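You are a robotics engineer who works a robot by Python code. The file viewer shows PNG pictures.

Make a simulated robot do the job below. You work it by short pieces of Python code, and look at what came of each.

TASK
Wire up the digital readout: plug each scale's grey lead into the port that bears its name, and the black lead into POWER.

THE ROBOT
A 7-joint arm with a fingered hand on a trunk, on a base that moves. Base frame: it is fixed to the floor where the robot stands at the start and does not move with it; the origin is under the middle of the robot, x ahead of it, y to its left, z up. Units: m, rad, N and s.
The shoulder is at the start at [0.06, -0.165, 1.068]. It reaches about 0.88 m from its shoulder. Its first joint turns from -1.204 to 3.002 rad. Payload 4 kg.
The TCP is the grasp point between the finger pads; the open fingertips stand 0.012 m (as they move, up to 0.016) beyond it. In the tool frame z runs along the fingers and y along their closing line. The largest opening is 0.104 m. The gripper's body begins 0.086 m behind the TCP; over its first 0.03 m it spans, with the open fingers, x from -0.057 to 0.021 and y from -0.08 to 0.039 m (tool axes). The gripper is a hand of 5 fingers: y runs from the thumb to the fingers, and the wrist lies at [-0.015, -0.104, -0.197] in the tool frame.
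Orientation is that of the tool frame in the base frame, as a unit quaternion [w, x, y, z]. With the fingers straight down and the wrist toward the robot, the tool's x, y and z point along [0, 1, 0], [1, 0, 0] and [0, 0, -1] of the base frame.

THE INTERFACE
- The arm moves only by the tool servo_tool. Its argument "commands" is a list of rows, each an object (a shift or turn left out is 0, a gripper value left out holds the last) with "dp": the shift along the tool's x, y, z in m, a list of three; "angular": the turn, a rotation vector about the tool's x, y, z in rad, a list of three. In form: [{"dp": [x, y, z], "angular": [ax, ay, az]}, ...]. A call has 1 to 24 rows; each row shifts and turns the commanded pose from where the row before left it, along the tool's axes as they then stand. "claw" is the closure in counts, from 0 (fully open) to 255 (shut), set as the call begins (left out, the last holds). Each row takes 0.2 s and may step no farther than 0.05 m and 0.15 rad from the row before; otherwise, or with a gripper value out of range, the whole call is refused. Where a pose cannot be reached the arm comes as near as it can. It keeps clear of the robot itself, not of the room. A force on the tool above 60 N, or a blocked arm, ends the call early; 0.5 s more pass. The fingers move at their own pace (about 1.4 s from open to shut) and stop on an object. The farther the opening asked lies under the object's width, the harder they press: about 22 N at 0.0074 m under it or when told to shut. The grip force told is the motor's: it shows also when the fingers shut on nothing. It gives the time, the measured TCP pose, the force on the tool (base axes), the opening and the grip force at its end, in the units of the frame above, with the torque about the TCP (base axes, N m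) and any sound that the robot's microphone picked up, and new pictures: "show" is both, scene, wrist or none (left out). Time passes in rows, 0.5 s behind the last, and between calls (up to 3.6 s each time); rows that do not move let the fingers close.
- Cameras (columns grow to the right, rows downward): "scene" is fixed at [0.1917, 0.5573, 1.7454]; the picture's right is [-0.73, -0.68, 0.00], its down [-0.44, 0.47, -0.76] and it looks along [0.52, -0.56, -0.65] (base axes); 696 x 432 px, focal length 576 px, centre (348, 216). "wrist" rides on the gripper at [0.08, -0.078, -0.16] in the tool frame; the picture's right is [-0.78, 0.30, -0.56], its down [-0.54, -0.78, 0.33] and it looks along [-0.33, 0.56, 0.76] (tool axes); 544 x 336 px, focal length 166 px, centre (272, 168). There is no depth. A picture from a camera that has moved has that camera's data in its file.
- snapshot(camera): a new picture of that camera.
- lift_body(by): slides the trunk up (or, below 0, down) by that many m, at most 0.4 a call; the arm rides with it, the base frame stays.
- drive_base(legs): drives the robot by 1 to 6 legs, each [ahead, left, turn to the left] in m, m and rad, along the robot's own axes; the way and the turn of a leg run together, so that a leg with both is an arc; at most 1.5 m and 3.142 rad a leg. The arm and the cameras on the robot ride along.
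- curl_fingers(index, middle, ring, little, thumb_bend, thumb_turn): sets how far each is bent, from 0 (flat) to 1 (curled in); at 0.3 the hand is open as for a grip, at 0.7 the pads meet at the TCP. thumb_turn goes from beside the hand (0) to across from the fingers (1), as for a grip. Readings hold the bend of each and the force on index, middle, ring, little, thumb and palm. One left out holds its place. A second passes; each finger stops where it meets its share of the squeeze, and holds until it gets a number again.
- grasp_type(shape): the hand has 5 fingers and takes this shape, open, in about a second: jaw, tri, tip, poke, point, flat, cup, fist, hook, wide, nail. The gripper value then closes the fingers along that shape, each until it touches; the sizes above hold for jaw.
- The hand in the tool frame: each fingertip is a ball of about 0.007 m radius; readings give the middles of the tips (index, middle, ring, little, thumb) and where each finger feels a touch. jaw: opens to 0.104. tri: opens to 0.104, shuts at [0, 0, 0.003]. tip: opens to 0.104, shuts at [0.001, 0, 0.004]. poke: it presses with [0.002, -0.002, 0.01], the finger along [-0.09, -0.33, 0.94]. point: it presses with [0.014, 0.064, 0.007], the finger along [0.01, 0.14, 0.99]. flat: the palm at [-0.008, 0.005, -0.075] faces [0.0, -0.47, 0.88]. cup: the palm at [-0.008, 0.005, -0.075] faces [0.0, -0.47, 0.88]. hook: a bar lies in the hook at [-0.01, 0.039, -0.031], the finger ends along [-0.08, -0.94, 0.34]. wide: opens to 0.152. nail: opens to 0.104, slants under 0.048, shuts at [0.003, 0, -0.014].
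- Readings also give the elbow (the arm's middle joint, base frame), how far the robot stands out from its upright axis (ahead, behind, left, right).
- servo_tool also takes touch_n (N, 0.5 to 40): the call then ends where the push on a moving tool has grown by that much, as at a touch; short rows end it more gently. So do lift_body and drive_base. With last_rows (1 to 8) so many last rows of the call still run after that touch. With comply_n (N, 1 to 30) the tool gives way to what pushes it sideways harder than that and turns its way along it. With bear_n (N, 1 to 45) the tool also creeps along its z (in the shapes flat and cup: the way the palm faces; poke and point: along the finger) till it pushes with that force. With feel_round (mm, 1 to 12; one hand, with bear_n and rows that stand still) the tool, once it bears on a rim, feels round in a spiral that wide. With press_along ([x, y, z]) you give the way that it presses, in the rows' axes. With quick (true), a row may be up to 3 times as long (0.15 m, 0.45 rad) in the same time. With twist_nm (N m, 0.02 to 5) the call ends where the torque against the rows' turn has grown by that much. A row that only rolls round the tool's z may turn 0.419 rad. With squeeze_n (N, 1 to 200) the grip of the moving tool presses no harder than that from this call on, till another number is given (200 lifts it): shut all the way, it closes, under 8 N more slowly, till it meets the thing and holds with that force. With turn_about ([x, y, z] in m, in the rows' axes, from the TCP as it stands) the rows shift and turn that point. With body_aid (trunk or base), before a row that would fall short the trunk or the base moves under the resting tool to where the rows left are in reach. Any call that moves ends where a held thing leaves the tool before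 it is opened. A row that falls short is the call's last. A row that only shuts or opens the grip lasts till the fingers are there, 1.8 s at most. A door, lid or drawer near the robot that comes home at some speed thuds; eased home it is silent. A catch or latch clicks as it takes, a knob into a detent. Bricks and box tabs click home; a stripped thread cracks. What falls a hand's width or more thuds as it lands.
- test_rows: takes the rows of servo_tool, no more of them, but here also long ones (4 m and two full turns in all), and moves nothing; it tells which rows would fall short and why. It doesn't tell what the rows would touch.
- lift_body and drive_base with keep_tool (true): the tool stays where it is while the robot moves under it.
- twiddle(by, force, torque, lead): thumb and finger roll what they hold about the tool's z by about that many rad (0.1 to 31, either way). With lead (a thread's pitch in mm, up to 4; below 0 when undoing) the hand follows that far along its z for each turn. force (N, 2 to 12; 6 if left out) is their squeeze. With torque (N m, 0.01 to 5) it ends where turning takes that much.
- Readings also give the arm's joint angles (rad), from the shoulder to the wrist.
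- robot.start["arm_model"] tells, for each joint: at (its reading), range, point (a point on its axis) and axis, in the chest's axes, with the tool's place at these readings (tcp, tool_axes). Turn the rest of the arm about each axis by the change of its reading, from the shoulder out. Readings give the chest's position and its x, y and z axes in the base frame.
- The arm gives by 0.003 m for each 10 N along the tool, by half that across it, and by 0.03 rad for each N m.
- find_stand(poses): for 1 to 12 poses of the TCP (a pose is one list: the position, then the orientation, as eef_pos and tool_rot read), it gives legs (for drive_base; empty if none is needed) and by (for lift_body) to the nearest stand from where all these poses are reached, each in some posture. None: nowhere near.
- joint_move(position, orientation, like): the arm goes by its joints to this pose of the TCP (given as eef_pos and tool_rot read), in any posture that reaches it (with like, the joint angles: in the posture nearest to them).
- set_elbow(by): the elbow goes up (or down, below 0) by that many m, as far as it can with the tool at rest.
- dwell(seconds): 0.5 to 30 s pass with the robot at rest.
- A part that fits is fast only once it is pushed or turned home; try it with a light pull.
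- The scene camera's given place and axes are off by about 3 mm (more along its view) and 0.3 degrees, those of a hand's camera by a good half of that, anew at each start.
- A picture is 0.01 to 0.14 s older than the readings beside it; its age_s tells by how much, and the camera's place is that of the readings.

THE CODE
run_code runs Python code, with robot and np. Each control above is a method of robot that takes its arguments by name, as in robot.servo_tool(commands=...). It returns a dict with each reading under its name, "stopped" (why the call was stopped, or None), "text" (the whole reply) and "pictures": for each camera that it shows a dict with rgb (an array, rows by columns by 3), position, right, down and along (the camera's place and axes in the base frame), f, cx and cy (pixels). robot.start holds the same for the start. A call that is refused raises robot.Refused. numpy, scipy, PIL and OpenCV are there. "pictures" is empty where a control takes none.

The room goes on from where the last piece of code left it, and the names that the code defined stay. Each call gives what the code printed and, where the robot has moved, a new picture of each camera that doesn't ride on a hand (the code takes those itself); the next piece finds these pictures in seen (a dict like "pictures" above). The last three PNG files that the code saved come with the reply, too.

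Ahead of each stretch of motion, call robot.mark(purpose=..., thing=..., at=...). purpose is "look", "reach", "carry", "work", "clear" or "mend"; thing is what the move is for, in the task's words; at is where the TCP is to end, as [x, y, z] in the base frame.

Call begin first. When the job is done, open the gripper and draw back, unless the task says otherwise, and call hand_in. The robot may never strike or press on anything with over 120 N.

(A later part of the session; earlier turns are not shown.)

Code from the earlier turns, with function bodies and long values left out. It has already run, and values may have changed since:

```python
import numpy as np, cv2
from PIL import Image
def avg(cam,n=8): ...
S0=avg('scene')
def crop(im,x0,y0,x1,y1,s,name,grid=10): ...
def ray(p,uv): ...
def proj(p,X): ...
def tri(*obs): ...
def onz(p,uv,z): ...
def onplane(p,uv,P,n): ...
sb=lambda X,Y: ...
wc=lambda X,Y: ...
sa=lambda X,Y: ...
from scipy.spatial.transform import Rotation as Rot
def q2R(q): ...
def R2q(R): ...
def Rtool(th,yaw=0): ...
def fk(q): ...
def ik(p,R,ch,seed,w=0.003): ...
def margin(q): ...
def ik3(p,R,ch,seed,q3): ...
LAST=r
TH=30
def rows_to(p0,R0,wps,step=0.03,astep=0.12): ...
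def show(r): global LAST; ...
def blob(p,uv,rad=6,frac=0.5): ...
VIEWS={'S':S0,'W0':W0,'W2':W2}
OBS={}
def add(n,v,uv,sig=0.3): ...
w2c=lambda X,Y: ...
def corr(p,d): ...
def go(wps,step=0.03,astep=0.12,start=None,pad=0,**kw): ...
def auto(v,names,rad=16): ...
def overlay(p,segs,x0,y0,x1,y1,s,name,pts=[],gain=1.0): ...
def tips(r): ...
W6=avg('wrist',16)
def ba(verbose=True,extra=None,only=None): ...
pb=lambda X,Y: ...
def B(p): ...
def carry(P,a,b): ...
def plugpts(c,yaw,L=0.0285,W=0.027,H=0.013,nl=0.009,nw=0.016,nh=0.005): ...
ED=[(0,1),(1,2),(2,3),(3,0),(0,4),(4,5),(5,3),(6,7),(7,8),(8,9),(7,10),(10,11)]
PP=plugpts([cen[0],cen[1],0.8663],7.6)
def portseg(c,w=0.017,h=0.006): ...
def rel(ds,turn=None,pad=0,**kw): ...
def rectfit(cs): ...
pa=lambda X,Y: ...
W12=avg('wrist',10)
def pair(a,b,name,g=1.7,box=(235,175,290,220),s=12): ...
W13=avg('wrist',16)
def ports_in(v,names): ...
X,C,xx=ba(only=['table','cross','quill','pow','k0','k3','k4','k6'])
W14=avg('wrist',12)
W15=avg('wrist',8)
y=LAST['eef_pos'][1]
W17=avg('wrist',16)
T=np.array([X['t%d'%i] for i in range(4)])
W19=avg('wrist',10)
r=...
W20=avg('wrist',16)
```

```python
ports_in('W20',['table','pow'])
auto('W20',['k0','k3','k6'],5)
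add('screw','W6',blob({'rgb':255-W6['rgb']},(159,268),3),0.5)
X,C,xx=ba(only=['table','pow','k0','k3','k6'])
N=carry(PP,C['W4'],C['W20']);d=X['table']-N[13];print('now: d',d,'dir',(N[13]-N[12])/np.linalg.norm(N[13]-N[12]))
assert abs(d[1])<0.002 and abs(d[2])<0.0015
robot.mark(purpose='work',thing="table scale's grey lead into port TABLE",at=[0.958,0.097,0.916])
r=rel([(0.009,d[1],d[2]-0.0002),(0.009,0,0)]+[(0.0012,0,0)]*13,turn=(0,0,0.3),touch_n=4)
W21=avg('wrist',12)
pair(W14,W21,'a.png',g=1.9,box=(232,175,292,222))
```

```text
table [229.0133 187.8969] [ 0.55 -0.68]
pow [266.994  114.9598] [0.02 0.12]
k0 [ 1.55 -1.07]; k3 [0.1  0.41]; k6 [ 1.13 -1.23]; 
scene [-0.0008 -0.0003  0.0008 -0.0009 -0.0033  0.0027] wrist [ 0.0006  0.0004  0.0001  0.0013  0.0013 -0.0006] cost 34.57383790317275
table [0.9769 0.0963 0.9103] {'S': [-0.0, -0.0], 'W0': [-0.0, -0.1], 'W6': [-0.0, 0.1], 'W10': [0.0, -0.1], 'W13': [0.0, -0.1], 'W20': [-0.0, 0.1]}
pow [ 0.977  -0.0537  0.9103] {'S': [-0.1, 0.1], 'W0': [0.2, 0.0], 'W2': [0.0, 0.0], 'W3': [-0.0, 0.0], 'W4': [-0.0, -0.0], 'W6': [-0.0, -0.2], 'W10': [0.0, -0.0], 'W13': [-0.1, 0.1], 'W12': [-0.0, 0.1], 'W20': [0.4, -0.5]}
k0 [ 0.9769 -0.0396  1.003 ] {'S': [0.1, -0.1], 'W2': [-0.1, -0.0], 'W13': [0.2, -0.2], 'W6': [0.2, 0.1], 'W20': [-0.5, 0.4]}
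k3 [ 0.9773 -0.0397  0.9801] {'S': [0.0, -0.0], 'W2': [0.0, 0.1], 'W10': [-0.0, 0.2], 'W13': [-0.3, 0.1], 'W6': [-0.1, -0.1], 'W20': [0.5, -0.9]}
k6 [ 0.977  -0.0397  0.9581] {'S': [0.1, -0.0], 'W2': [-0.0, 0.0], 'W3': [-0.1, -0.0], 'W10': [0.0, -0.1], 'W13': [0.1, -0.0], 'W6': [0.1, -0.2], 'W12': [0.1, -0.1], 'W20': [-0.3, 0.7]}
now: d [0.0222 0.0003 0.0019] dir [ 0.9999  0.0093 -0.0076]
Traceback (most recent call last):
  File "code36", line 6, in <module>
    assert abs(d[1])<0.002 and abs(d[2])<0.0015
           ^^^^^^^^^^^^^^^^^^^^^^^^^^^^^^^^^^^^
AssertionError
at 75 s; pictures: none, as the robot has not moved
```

```python
for k in ['k0','k3','k6']: OBS[k].pop('W20',None)
OBS.pop('screw',None)
add('spot2','W20',blob(W20,(119.5,250),4),0.25);add('spot2','W6',blob(W6,(80.5,302),5),0.25)
Xs=tri((W20,OBS['spot2']['W20'][0]),(W6,OBS['spot2']['W6'][0]))[0];print(Xs,proj(C['S'],Xs))
add('spot2','S',blob(S0,proj(C['S'],[Xs[0],Xs[1],0.86]),2),0.3);print(OBS['spot2'])
X,C,xx=ba(only=['table','pow','spot','spot2'])
N=carry(PP,C['W4'],C['W20']);d=X['table']-N[13];print('now: d',d,'dir',(N[13]-N[12])/np.linalg.norm(N[13]-N[12]))
for v,n in [('W6','cross'),('W13','quill')]: print(v,X[n]-carry(PP,C['W4'],C[v])[13])
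print('by reading only',X['table']-carry(PP,C['W4'],corr(W20,xx[6:12]))[13])
```

```text
[1.0732 0.1924 0.8664] [164.1447 268.061 ]
{'W20': (array([119.5781, 250.626 ]), 0.25), 'W6': (array([ 80.5061, 301.9216]), 0.25), 'S': (array([163.9992, 269.5076]), 0.3)}
scene [-0.0008 -0.0004  0.0009 -0.0009 -0.0034  0.0028] wrist [ 0.0005  0.0004 -0.0001  0.0015  0.0018 -0.0004] cost 18.495235635813682
table [0.9768 0.0963 0.9104] {'S': [0.0, -0.0], 'W0': [-0.0, -0.1], 'W6': [-0.0, 0.1], 'W10': [0.0, -0.1], 'W13': [0.1, -0.1], 'W20': [-0.1, 0.3]}
pow [ 0.9768 -0.0537  0.9104] {'S': [-0.1, 0.1], 'W0': [0.2, 0.0], 'W2': [0.1, 0.0], 'W3': [-0.0, 0.0], 'W4': [-0.0, -0.0], 'W6': [0.0, -0.2], 'W10': [0.0, -0.0], 'W13': [-0.0, 0.0], 'W12': [-0.0, 0.0], 'W20': [0.1, -0.2]}
spot [0.9211 0.0449 0.8601] {'S': [-0.0, -0.0], 'W2': [0.0, -0.0], 'W3': [-0.1, -0.0], 'W4': [0.1, 0.0], 'W10': [0.0, 0.0], 'W12': [-0.0, -0.0]}
spot2 [1.0759 0.1928 0.8607] {'W20': [0.0, -0.0], 'W6': [0.0, 0.0], 'S': [-0.2, -0.1]}
now: d [0.0223 0.0004 0.0014] dir [ 1.      0.0073 -0.0066]
W6 [0.0226 0.0012 0.0004]
W13 [0.0223 0.0025 0.0012]
by reading only [0.0223 0.0008 0.0016]
at 75 s; pictures: none, as the robot has not moved
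```

```python
robot.mark(purpose='work',thing="table scale's grey lead into port TABLE",at=[0.958,0.097,0.916])
r=rel([(0.009,0.0002,0.0005),(0.009,0,0)]+[(0.0012,0,0)]*13,turn=(0,-0.2,0.2),touch_n=4)
W21=avg('wrist',12)
pair(W14,W21,'a.png',g=1.9,box=(232,175,292,222))
```

```text
{'stopped': "stopped in row 8: the force on the tool changed by as much as was asked; the commanded pose now lies on the row's line, as far along as the tool got", 'eef_pos': [0.9489, 0.0972, 0.9153], 'force': [-2.7, 0.1, 0.0], 'wrist_torque': [0.01, 0.02, 0.01], 'gripper_width': 0.021, 'finger_force': 22.0, 'finger forces': [21.1, 0.1, 0.0, 0.1, 21.4, 0.1], 'joint angles': [0.627, -0.021, -0.62, 1.175, -0.485, -1.662, 2.238]}
  rot dev from nominal (deg, base xyz) [-0.33 -0.38 -0.09] tips [0.0024, 0.0169, 0.0037] [0.0018, -0.0197, 0.003]
  > touch: [[0.0026, 0.0134, 0.0037], -, -, -, [0.0022, -0.0149, 0.0031]]
  > joints allow a turn about the tool's z of: [1.571, -6.283]
  > stopped in row 8: the force on the tool changed by as much as was asked; the commanded pose now lies on the row's line, as far along as the tool got
std 2.103713111269174
at 78 s; pictures: scene, a.png
```

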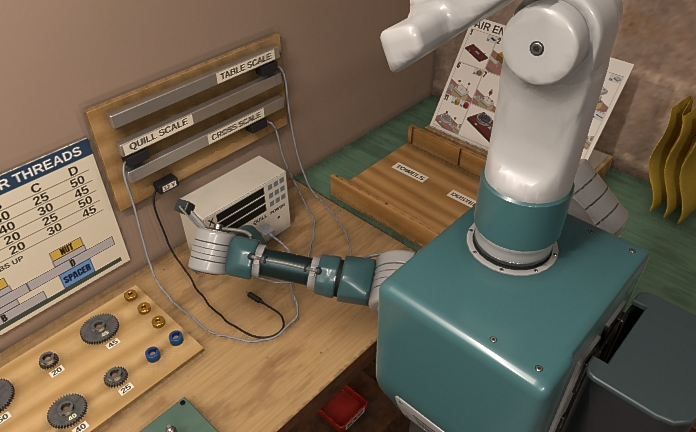

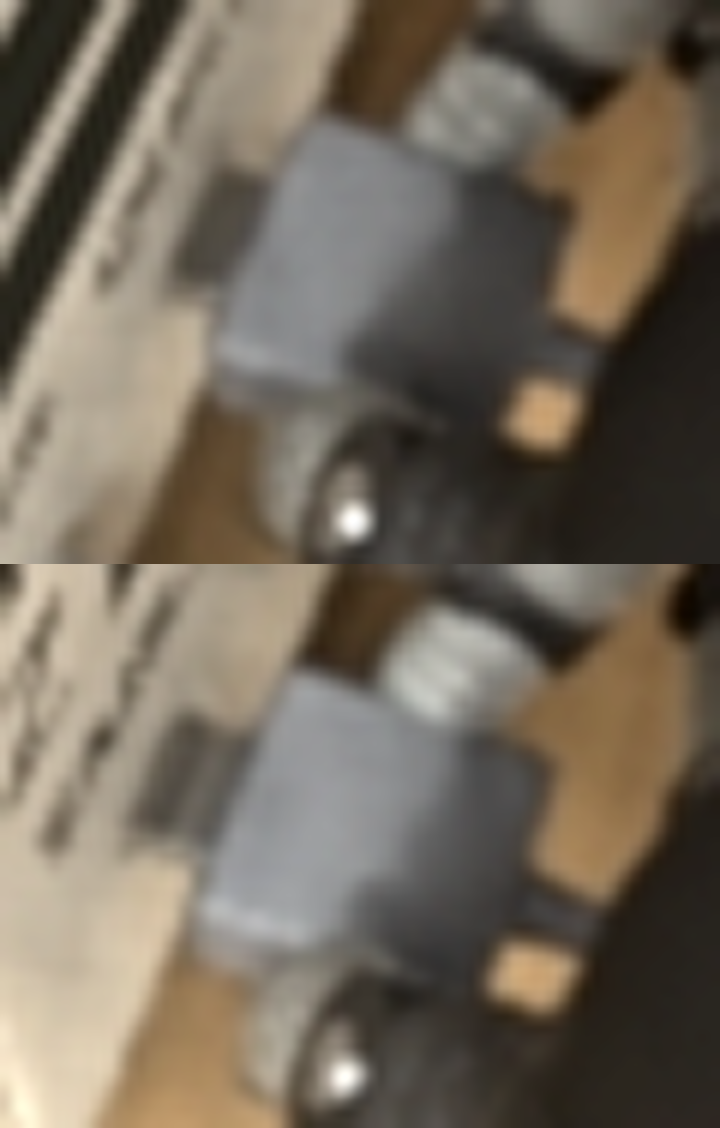

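```python
print(LAST['text'])
C21=corr(W21,xx[6:12])
def seated(n): return plugpts(X[n]-np.array([0.0143,0,0]),0)
segs=portseg(X['table'],0.016,0.0055)
for n in ('cross','quill'):
    P=seated(n);segs+=[(P[a],P[b]) for a,b in ED[:7]]
overlay(C21,segs,215,125,315,230,10,'a.png',gain=1.6)
overlay(C['W20'],segs,215,125,315,230,10,'b.png',gain=1.6)
overlay(C21,[],235,178,275,212,28,'c.png',gain=1.9)
```

```text
time: 77.7
eef_pos: [0.9489, 0.0972, 0.9153]
tool_rot: [0.003, 0.965, 0.0, 0.262]
force: [-2.7, 0.1, 0.0]
wrist_torque: [0.01, 0.02, 0.01]
gripper_width: 0.021
finger_force: 22.0
shape: tip
bend: [0.62, 1.0, 1.0, 1.0, 0.6, 1.0]
finger forces: [21.1, 0.1, 0.0, 0.1, 21.4, 0.1]
fingertips: [[0.0024, 0.0169, 0.0037], [-0.0097, -0.0022, -0.0589], [-0.0248, -0.0051, -0.0658], [-0.037, -0.0053, -0.0704], [0.0018, -0.0197, 0.003]]
touch: [[0.0026, 0.0134, 0.0037], -, -, -, [0.0022, -0.0149, 0.0031]]
joint angles: [0.627, -0.021, -0.62, 1.175, -0.485, -1.662, 2.238]
elbow: [0.5638, 0.0346, 1.0543]
joints allow a turn about the tool's z of: [1.571, -6.283]
trunk travel left (down, up): [-0.814, 0.096]
robot x, y, heading: [0.2894, 0.1816, 0.001]
stands out: [0.673, 0.24, 0.24, 0.24]
chest position: [0.2937, 0.1785, 1.3189]
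chest axes: [[1.0, 0.0022, -0.0021], [-0.0022, 1.0, 0.001], [0.0021, -0.001, 1.0]]
stopped in row 8: the force on the tool changed by as much as was asked; the commanded pose now lies on the row's line, as far along as the tool got
at 78 s; pictures: a.png, b.png, c.png
```

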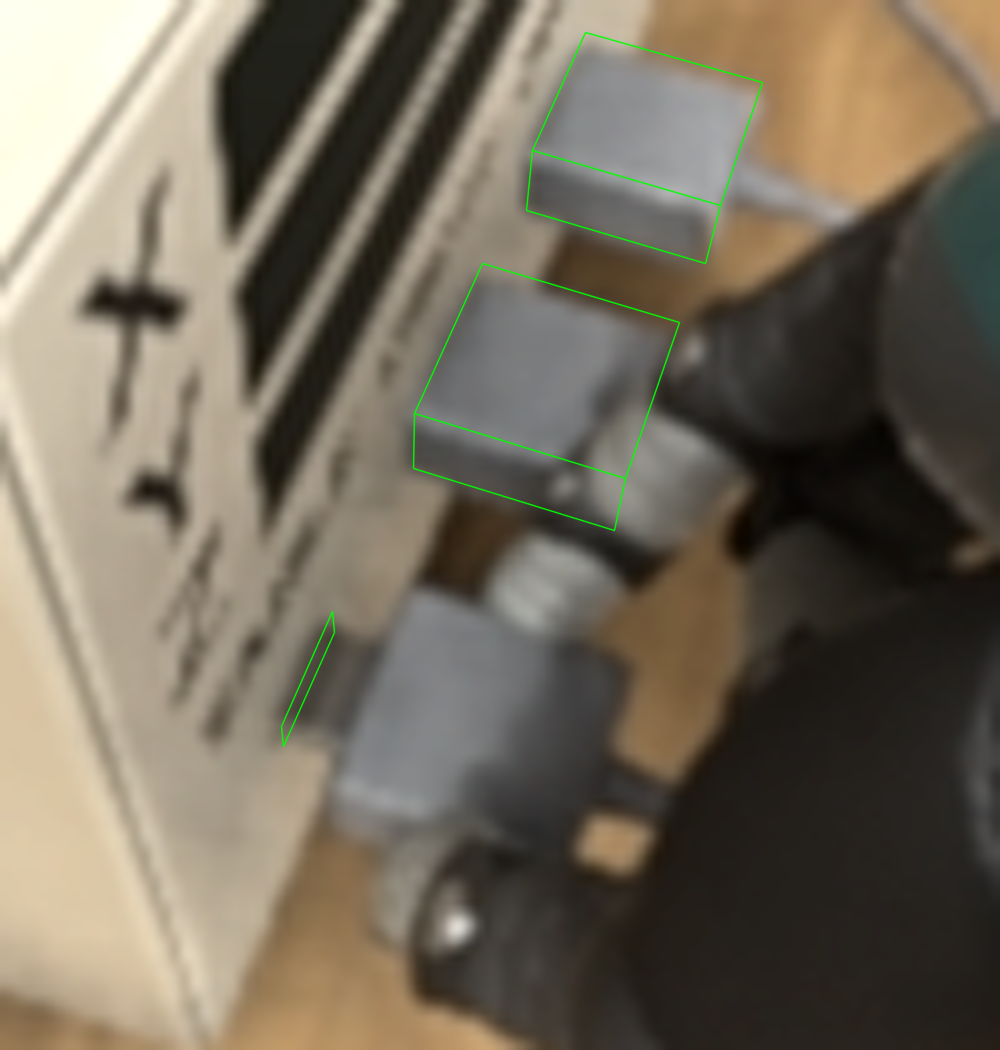

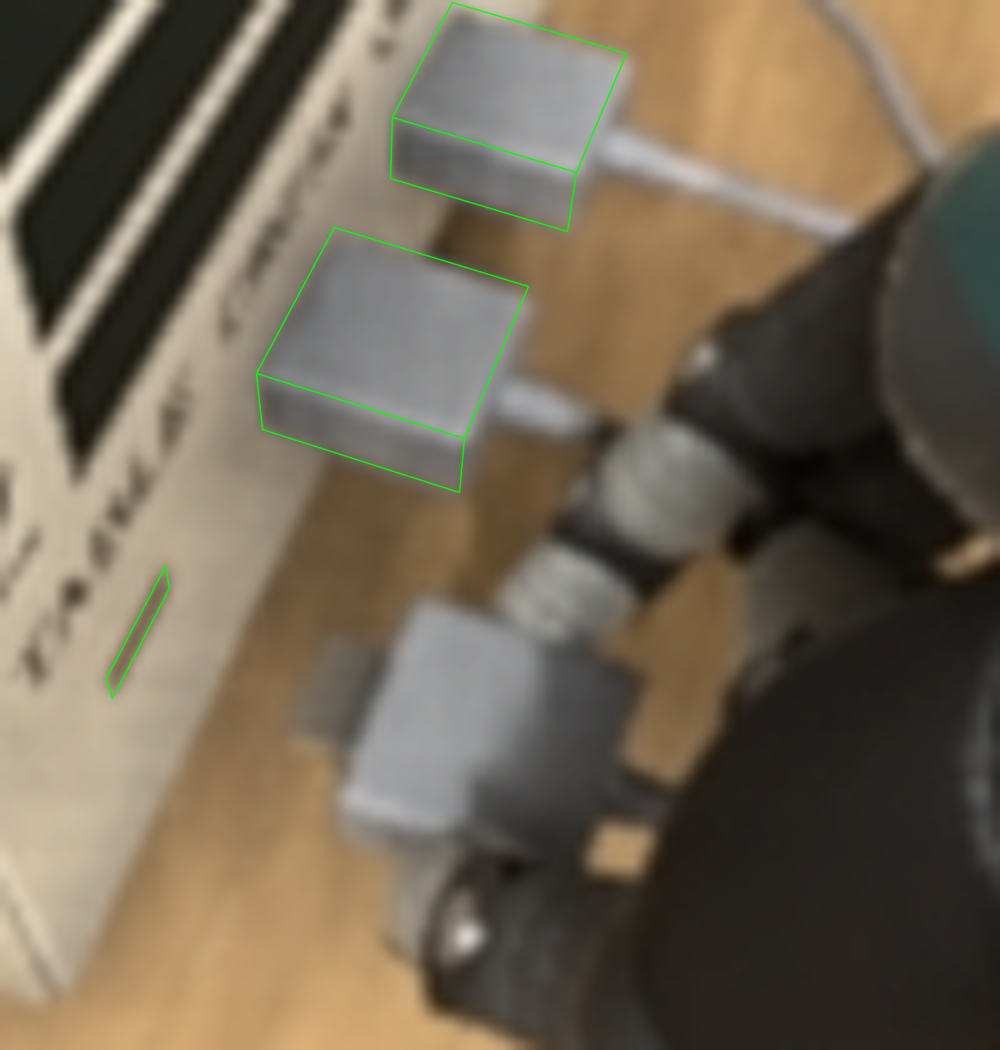

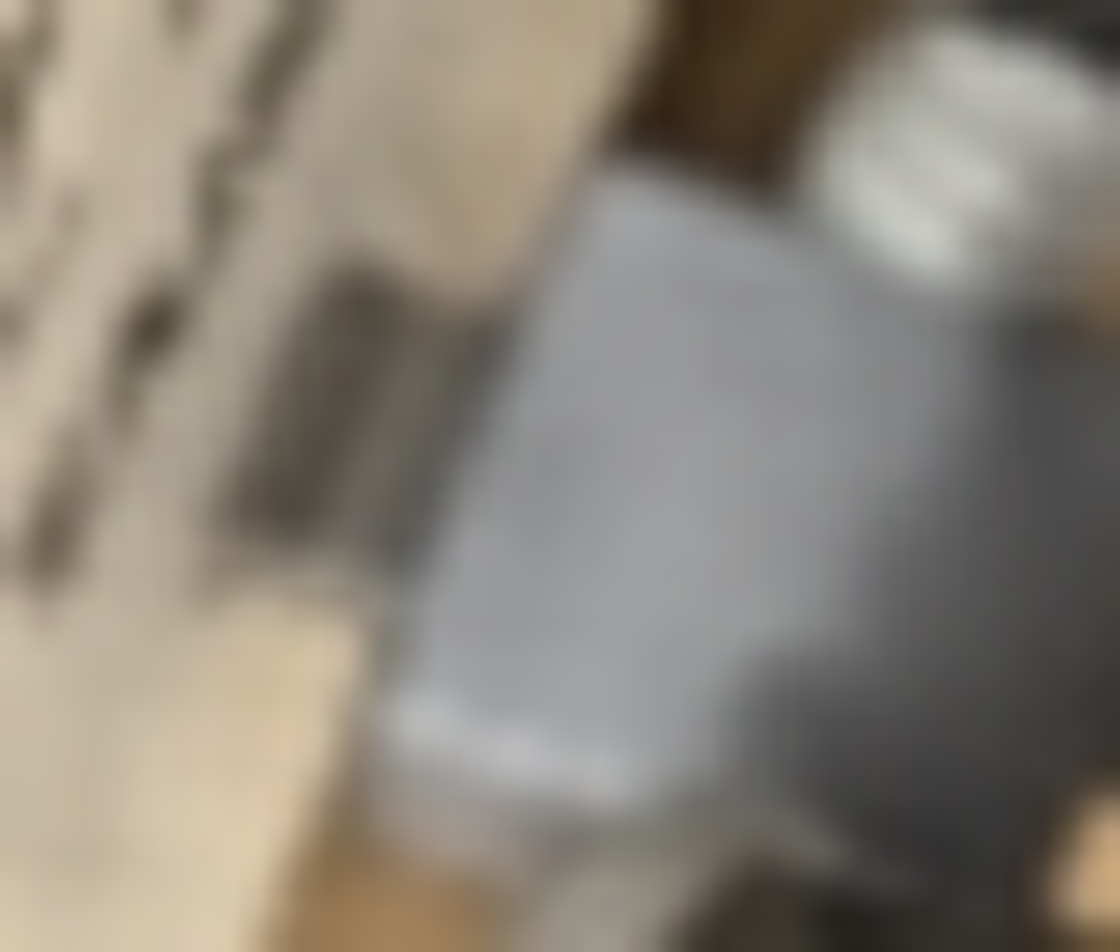

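```python
R=q2R(LAST['tool_rot'])
r=robot.servo_tool(commands=[{'dp':[0,0,0]}]*6,bear_n=12,feel_round=3,press_along=[float(v) for v in R.T@np.array([1,0,0])]);show(r)
W22=avg('wrist',10)
pair(W15,W22,'a.png',g=1.9,box=(232,172,292,219))
```

```text
{'stopped': 'stopped in row 6: it sank and bears again, or is held from two sides; the commanded pose is now the measured one', 'eef_pos': [0.9539, 0.0977, 0.9159], 'force': [-3.3, 2.0, -0.5], 'wrist_torque': [0.02, 0.0, 0.04], 'gripper_width': 0.02, 'finger_force': 21.5, 'finger forces': [20.5, 0.0, 0.0, 0.0, 21.2, 0.0], 'joint angles': [0.651, -0.026, -0.604, 1.141, -0.464, -1.649, 2.192]}
  rot dev from nominal (deg, base xyz) [-0.41  1.62  1.08] tips [-0.0003, 0.0161, 0.004] [0.0018, -0.0197, 0.003]
  > mean force: [-7.05, 0.69, 0.13]
  > touch: [[-0.0004, 0.0123, 0.0038], -, -, -, [0.0016, -0.0157, 0.0032]]
  > joints allow a turn about the tool's z of: [1.396, -6.283]
  > the tool went since the first touch: [0.0064, -0.0002, 0.0001]
  > stopped in row 6: it sank and bears again, or is held from two sides; the commanded pose is now the measured one
std 4.068592791205928
at 83 s; pictures: scene, a.png
```

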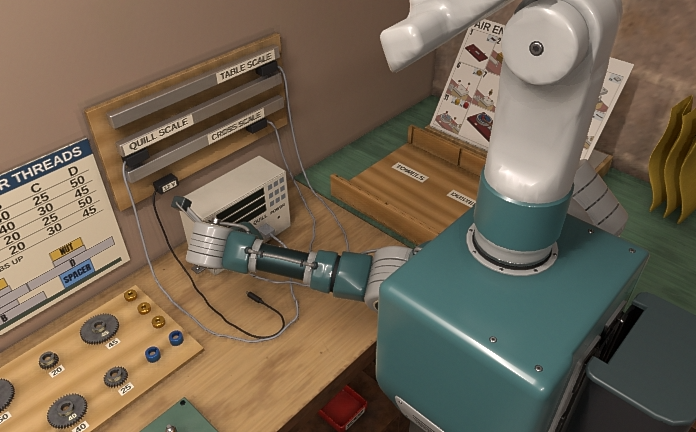

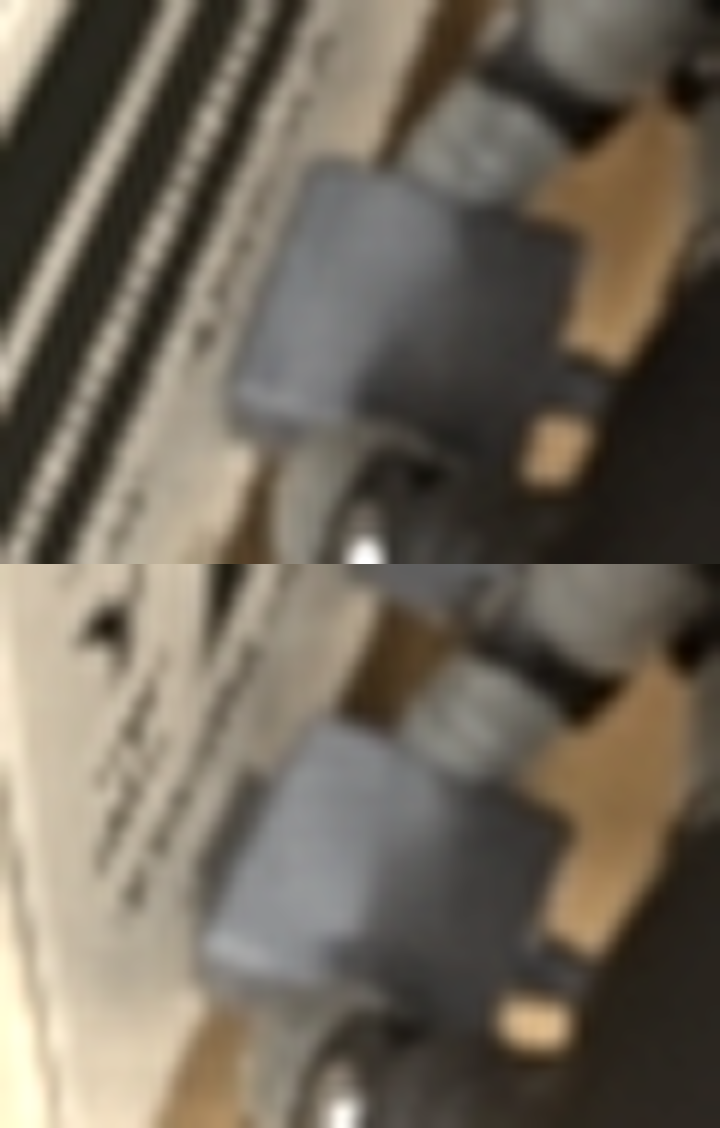

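```python
r=rel([(0.001,0.0003,0)]+[(0.001,0,0)]*9,turn=(0.3,-1.3,-1.0),touch_n=13)
W23=avg('wrist',10)
pair(W15,W23,'a.png',g=1.9,box=(232,172,292,219))
```

```text
{'stopped': None, 'eef_pos': [0.9612, 0.0958, 0.916], 'force': [-12.1, -1.8, 2.2], 'wrist_torque': [-0.04, 0.03, -0.06], 'gripper_width': 0.0201, 'finger_force': 21.7, 'finger forces': [22.7, 0.0, 0.0, 0.0, 21.4, 0.1], 'joint angles': [0.686, -0.014, -0.649, 1.096, -0.419, -1.641, 2.25]}
  rot dev from nominal (deg, base xyz) [0.16 0.57 0.28] tips [-0.0004, 0.0174, 0.0035] [-0.0009, -0.0198, 0.002]
  > touch: [[-0.0004, 0.0134, 0.004], -, -, -, [-0.001, -0.015, 0.0019]]
  > joints allow a turn about the tool's z of: [1.222, -6.283]
  > heard: snap
std 3.7938297886592833
at 85 s; pictures: scene, a.png
```

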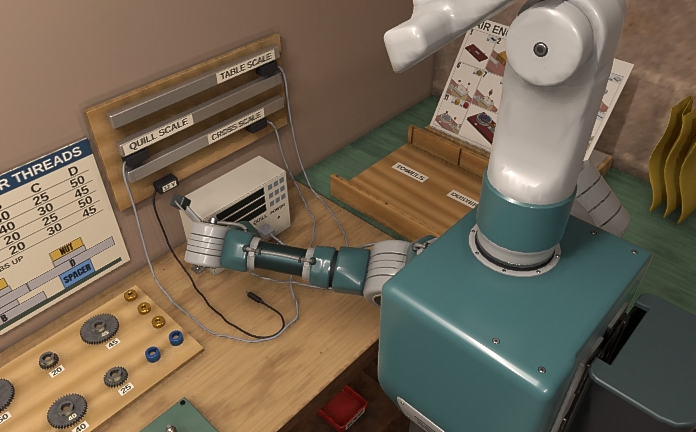

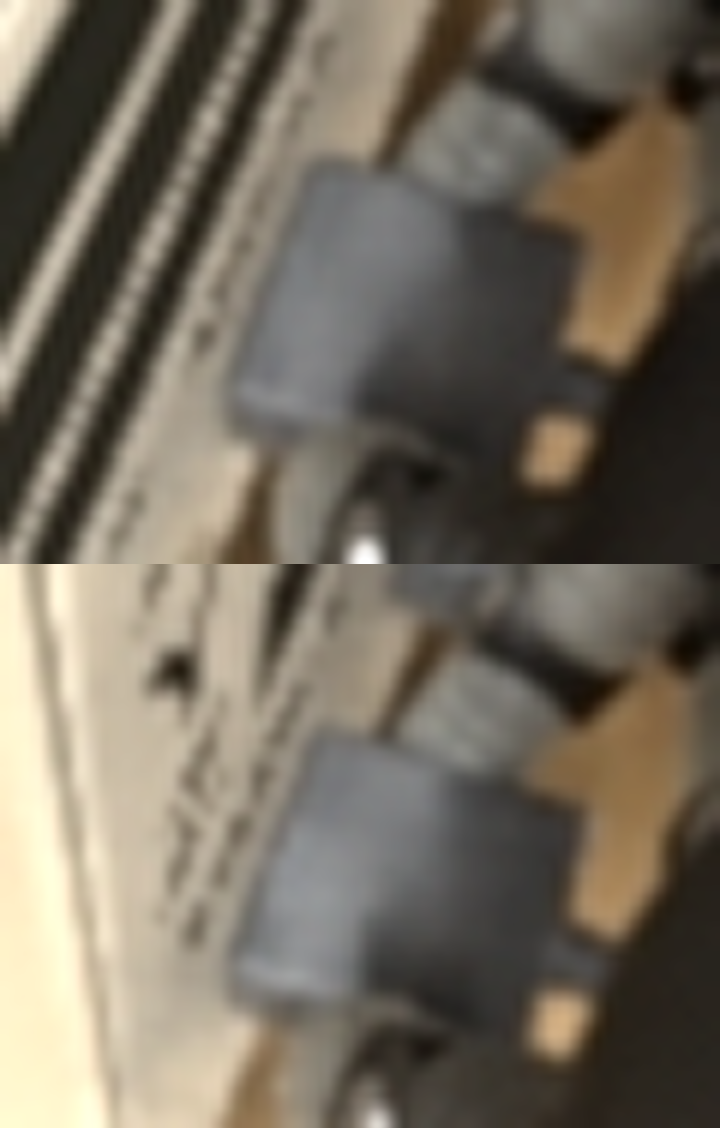

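```python
d=(12.1+3.0)/1.66
r=rel([(-d/6000,0,0)]*6,pad=3)
W24=avg('wrist',8)
S2=avg('scene',4)
auto('W17',['table','pow','k0','k3','k4','k6','k7','k8'],20)
X,C,xx=ba(only=['table','pow'])
def cyl(c,yaw,L=0.030,D=0.011,nl=0.009,nd=0.0055):
    R=Rot.from_euler('z',yaw,degrees=True).as_matrix();segs=[]
    for x,dd in [(-L/2,D),(L/2,D),(L/2+nl,nd)]:
        pts=[np.array(c)+R@np.array([x,dd/2*np.cos(a),dd/2*np.sin(a)]) for a in np.linspace(0,2*np.pi,17)]
        segs+=list(zip(pts[:-1],pts[1:]))
    segs.append((np.array(c)+R@[-L/2-0.02,0,0],np.array(c)+R@[L/2+nl,0,0]))
    return segs
BC=np.array([0.8665,0.1158,0.8657]);sg=cyl(BC,0)
ims=[]
for v in ['W6','W10','W17','S']:
    u=proj(C[v],BC).astype(int);h=30 if v!='S' else 15
    overlay(C[v],sg,u[0]-h,u[1]-int(h*.67),u[0]+h,u[1]+int(h*.67),300//h,'t.png',gain=2.0 if v!='S' else 1.5);ims.append(np.array(Image.open('t.png')))
Image.fromarray(np.vstack([np.hstack(ims[:2]),np.hstack(ims[2:])])).save('a.png')
pair(W23,W24,'b.png',g=1.9,box=(232,172,292,219))
pair(S0,S2,'c.png',g=1.3,box=(225,265,315,330),s=8)
```

```text
{'stopped': None, 'eef_pos': [0.9583, 0.097, 0.9159], 'force': [3.3, -0.4, -0.9], 'wrist_torque': [-0.05, -0.01, 0.08], 'gripper_width': 0.02, 'finger_force': 21.9, 'finger forces': [21.1, 0.0, 0.0, 0.0, 20.2, 0.0], 'joint angles': [0.667, -0.007, -0.653, 1.138, -0.429, -1.655, 2.253]}
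  rot dev from nominal (deg, base xyz) [0.05 0.09 0.25] tips [0.0, 0.0155, 0.0042] [0.0002, -0.0199, 0.0032]
  > mean force: [2.52, -1.32, -1.59]
  > touch: [[0.0, 0.0137, 0.0043], -, -, -, [0.0012, -0.0153, 0.0028]]
  > joints allow a turn about the tool's z of: [1.396, -6.283]
std 2.6050264669026792
std 0.6101551626941809
table [-1.58 -0.18]; pow [-0.46 -0.53]; k0 [-1.07 -1.48]; k3 [-0.85 -1.18]; k4 [-0.72 -1.1 ]; k6 [-0.68 -0.9 ]; k7 [-0.6  -0.84]; k8 [-0.49 -0.84]; 
scene [-0.0008 -0.0004  0.0007 -0.0009 -0.0032  0.0028] wrist [ 0.0006  0.0003  0.0001  0.0013  0.0022 -0.0006] cost 19.72193683878492
table [0.9766 0.0961 0.9103] {'S': [0.0, -0.0], 'W0': [-0.0, -0.1], 'W6': [-0.0, 0.1], 'W10': [0.0, -0.1], 'W13': [0.1, -0.0], 'W20': [-0.1, 0.3], 'W17': [0.0, -0.1]}
pow [ 0.9767 -0.0539  0.9103] {'S': [-0.1, 0.1], 'W0': [0.2, 0.0], 'W2': [0.1, 0.0], 'W3': [-0.0, 0.0], 'W4': [-0.0, -0.0], 'W6': [0.0, -0.1], 'W10': [0.0, -0.0], 'W13': [-0.0, 0.0], 'W12': [-0.0, 0.0], 'W20': [0.1, -0.2], 'W17': [-0.0, -0.1]}
at 87 s; pictures: scene, a.png, b.png, c.png
```

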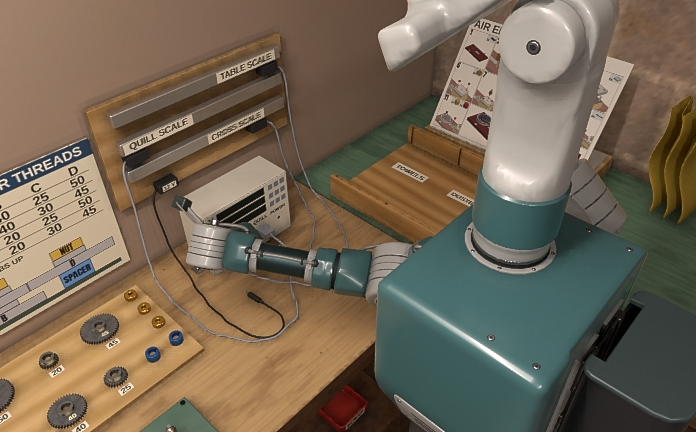

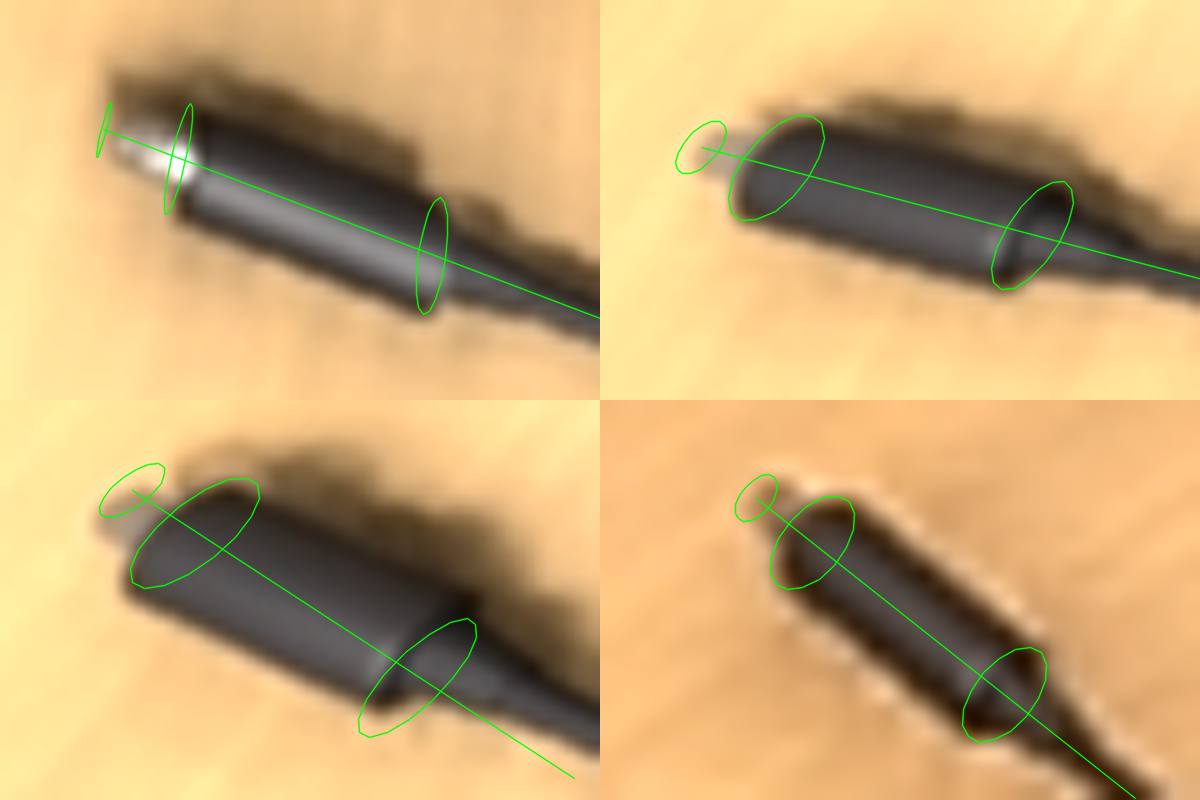

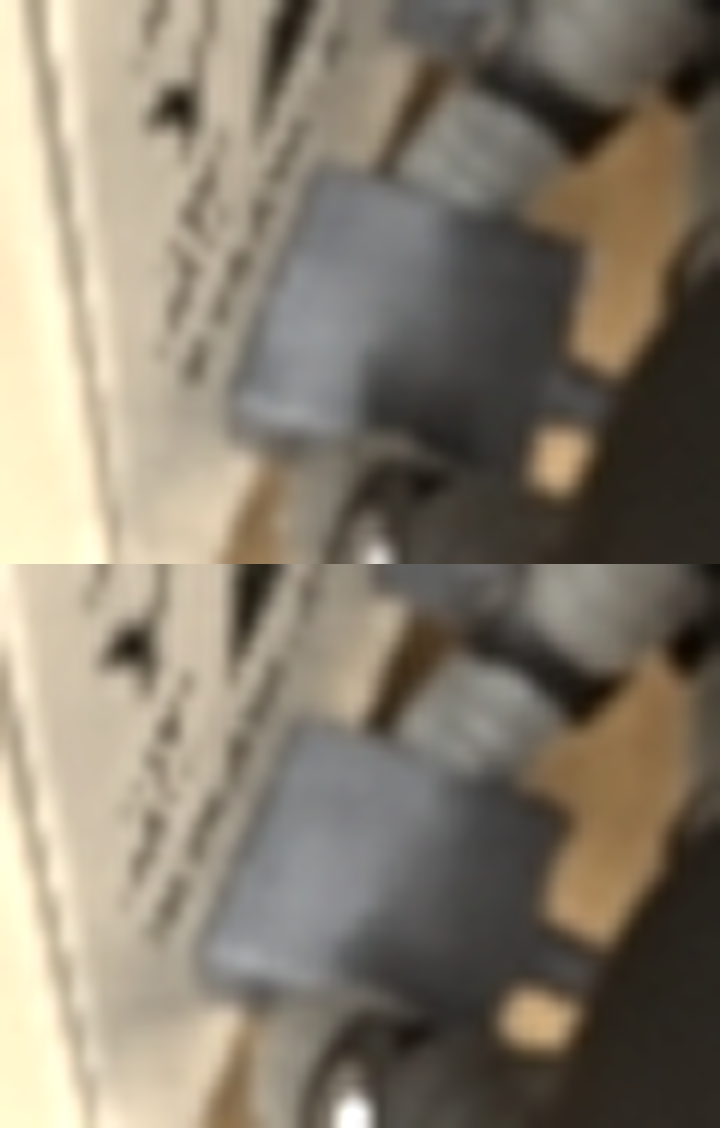

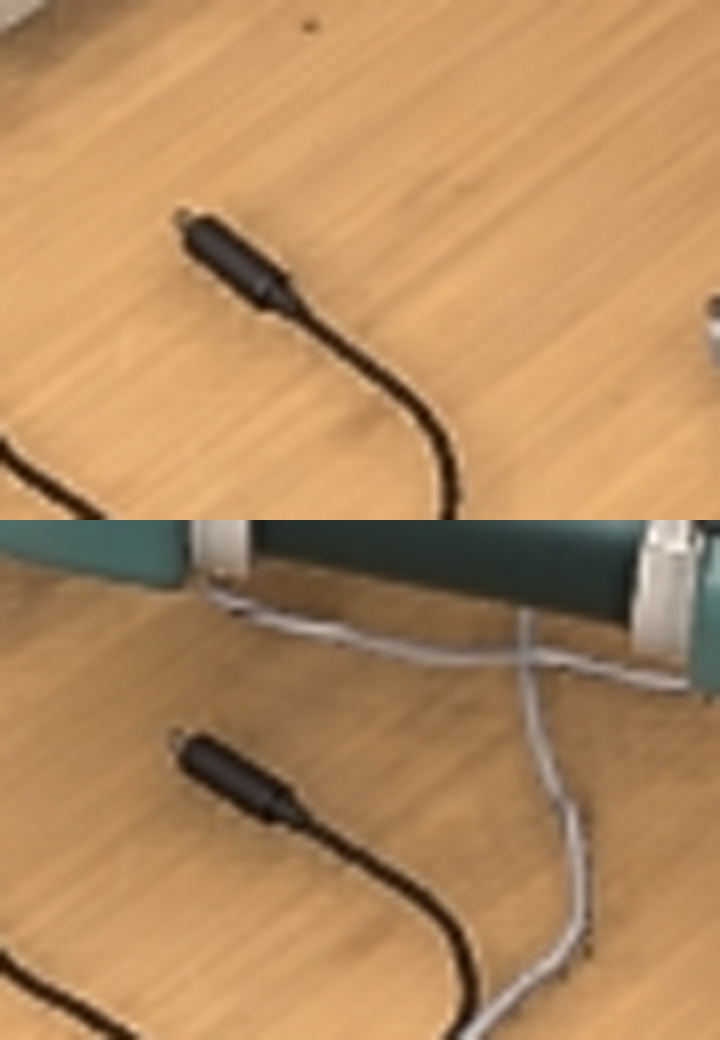

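```python
robot.mark(purpose='clear',thing="table scale's grey lead",at=[0.935,0.098,0.945])
r=rel([(0.0007,-0.0002,-0.0004),(0.0006,-0.0002,-0.0003)],pad=1,claw=172)
assert r['gripper_width']>0.029
robot.mark(purpose='reach',thing="black lead",at=[0.863,0.115,0.872])
y=LAST['eef_pos'][1]
r=go([((0.951,y,0.934),Rtool(TH,0),0.010),((0.92,0.103,0.945),Rtool(TH,2),0.017),((0.875,0.114,0.925),Rtool(TH,5.5),0.018),((0.8635,0.1145,0.897),Rtool(TH,6),0.011)])
W25=avg('wrist',16);VIEWS['W25']=W25
crop(W25['rgb'],0,0,544,336,2,'c.png',0)
BC=np.array([0.8665,0.115,0.866])
overlay(corr(W25,xx[6:12]),cyl(BC,6,0.029,0.0118,0.0085),235,172,295,232,17,'a.png',[],2.0)
overlay(corr(W25,xx[6:12]),[],235,172,295,232,17,'b.png',[],2.0)
```

```text
{'stopped': None, 'eef_pos': [0.9587, 0.0975, 0.9151], 'force': [0.1, -0.4, 0.7], 'wrist_torque': [-0.01, -0.01, 0.0], 'gripper_width': 0.0366, 'finger_force': 0.1, 'finger forces': [0.6, 0.0, 0.1, 0.1, 0.0, 0.0], 'joint angles': [0.668, -0.009, -0.649, 1.131, -0.428, -1.653, 2.255]}
  rot dev from nominal (deg, base xyz) [ 0.14  0.2  -0.08] tips [0.0002, 0.0234, 0.0031] [-0.0003, -0.0262, 0.0029]
  > touch: [[-0.0002, 0.0355, -0.0049], -, -, -, -]
  > joints allow a turn about the tool's z of: [1.396, -6.283]
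{'stopped': None, 'eef_pos': [0.8626, 0.1134, 0.8967], 'force': [0.6, 0.9, 0.3], 'wrist_torque': [-0.06, -0.01, 0.0], 'gripper_width': 0.0354, 'finger_force': 0.1, 'finger forces': [0.1, 0.0, 0.0, 0.0, 0.0, 0.0], 'joint angles': [0.421, 0.106, -0.754, 1.531, -0.466, -1.749, 2.241]}
  rot dev from nominal (deg, base xyz) [-0.13 -0.55  6.26] tips [-0.0001, 0.0235, 0.0037] [-0.0008, -0.0255, 0.0027]
  > joints allow a turn about the tool's z of: [1.396, -6.283]
std 5.088509670699349
at 91 s; pictures: scene, c.png, a.png, b.png
```

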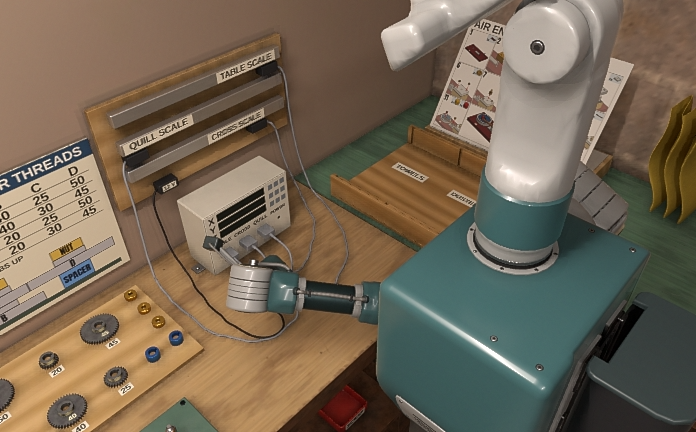

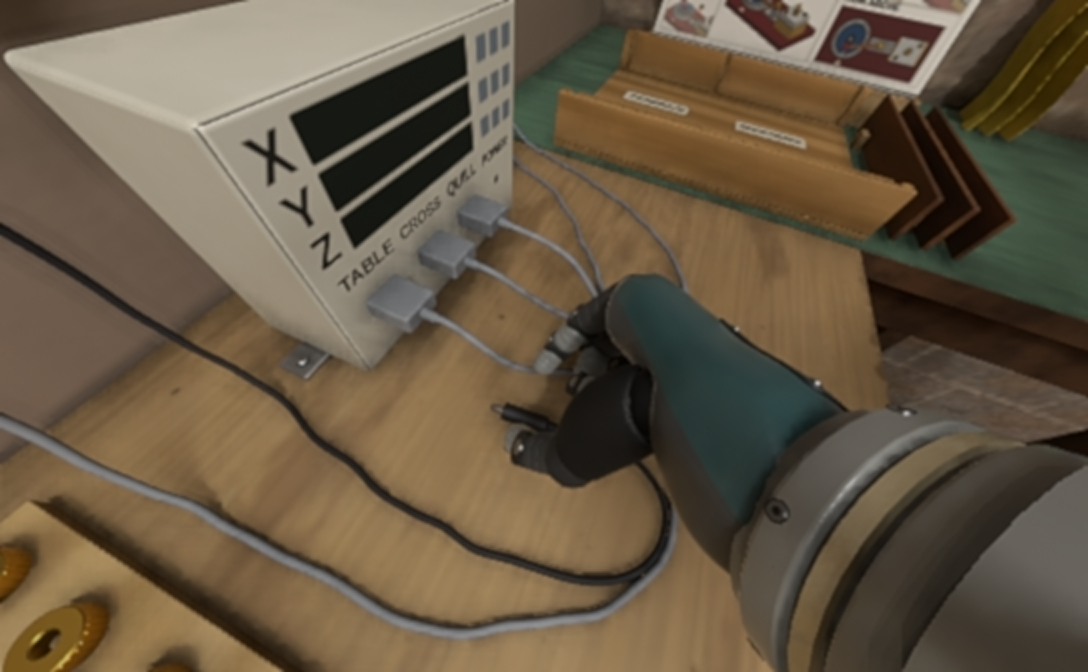

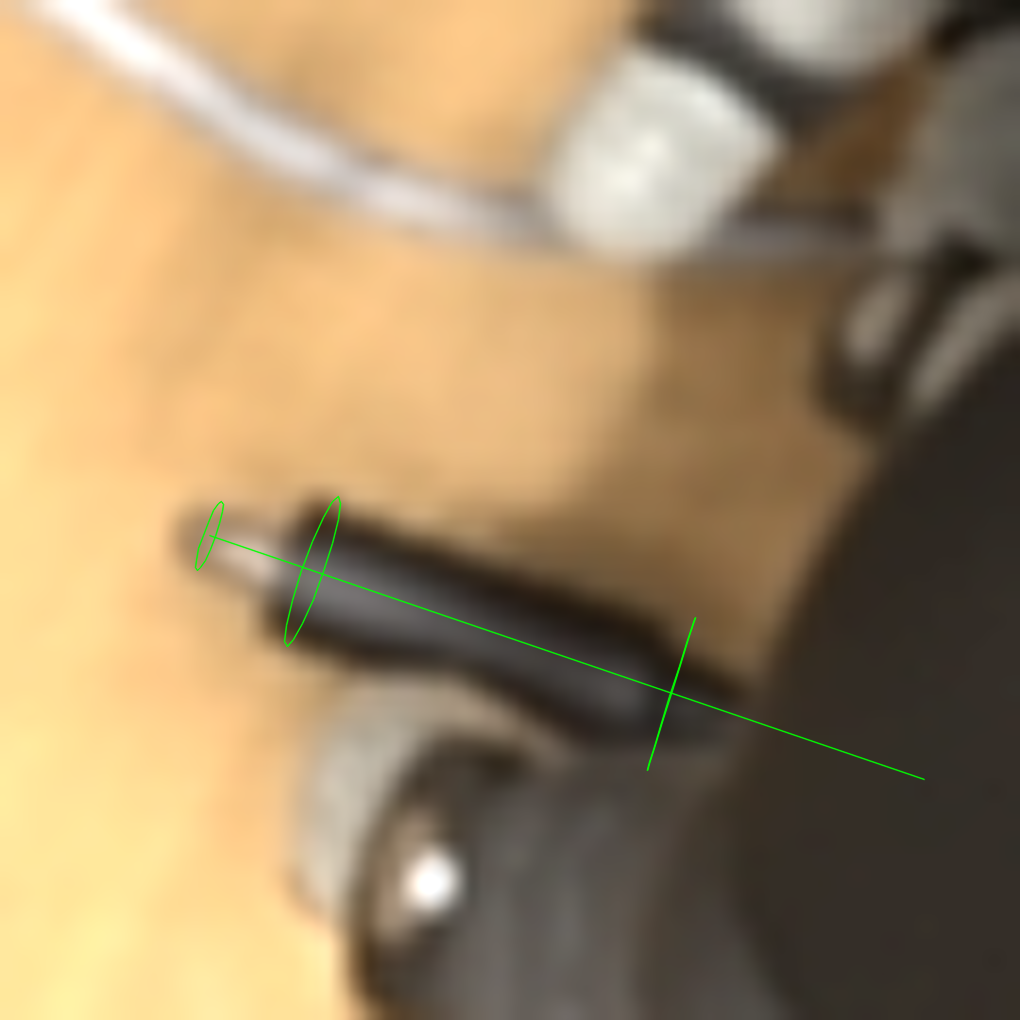

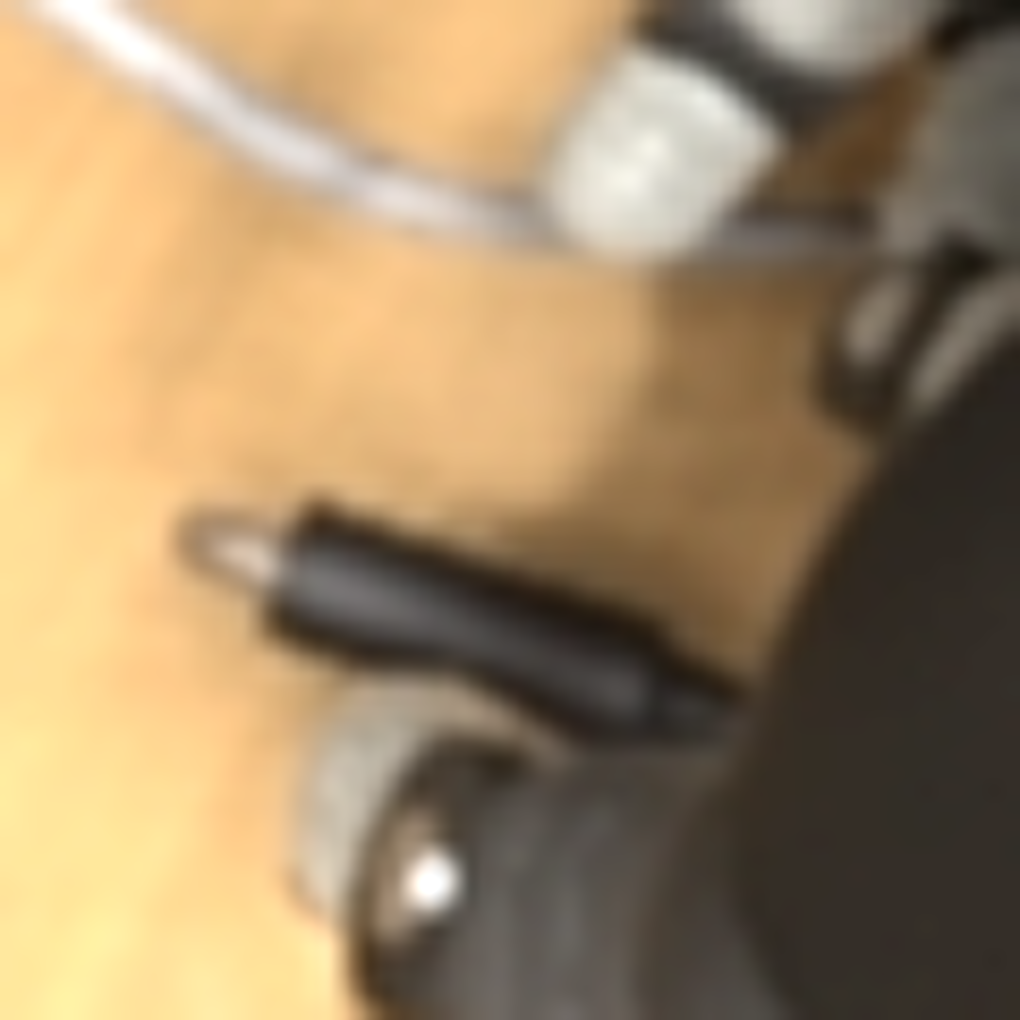

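```python
r=rel([(0.0015,0.0004,-0.008),(0,0,-0.007),(0,0,-0.005)]+[(0,0,-0.0012)]*8,turn=(0,0.4,0),touch_n=3,claw=200)
W26=avg('wrist',12);VIEWS['W26']=W26
overlay(corr(W26,xx[6:12]),cyl(BC+[0.0013,0,0],6,0.029,0.0118,0.0085),235,172,295,232,17,'a.png',[],2.0)
print(tips(LAST),LAST['fingertips'])
```

```text
{'stopped': "stopped in row 8: the force on the tool changed by as much as was asked; the commanded pose now lies on the row's line, as far along as the tool got", 'eef_pos': [0.8662, 0.1142, 0.875], 'force': [2.1, 0.1, 2.2], 'wrist_torque': [-0.02, 0.0, -0.01], 'gripper_width': 0.0226, 'finger_force': 0.1, 'finger forces': [0.1, 0.1, 0.0, 0.0, 0.0, 0.0], 'joint angles': [0.414, 0.094, -0.749, 1.466, -0.468, -1.7, 2.26]}
  rot dev from nominal (deg, base xyz) [-0.13  0.28  6.26] tips [-0.0003, 0.0186, 0.004] [-0.0007, -0.0195, 0.0033]
  > joints allow a turn about the tool's z of: [1.396, -6.283]
  > stopped in row 8: the force on the tool changed by as much as was asked; the commanded pose now lies on the row's line, as far along as the tool got
std 4.781033895863787
[array([0.8699, 0.0959, 0.8714]), array([0.8651, 0.1337, 0.8717])] [[-0.0003, 0.0186, 0.004], [-0.0088, -0.0041, -0.048], [-0.0254, -0.0071, -0.055], [-0.0357, -0.0081, -0.0614], [-0.0007, -0.0195, 0.0033]]
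at 93 s; pictures: scene, a.png
```

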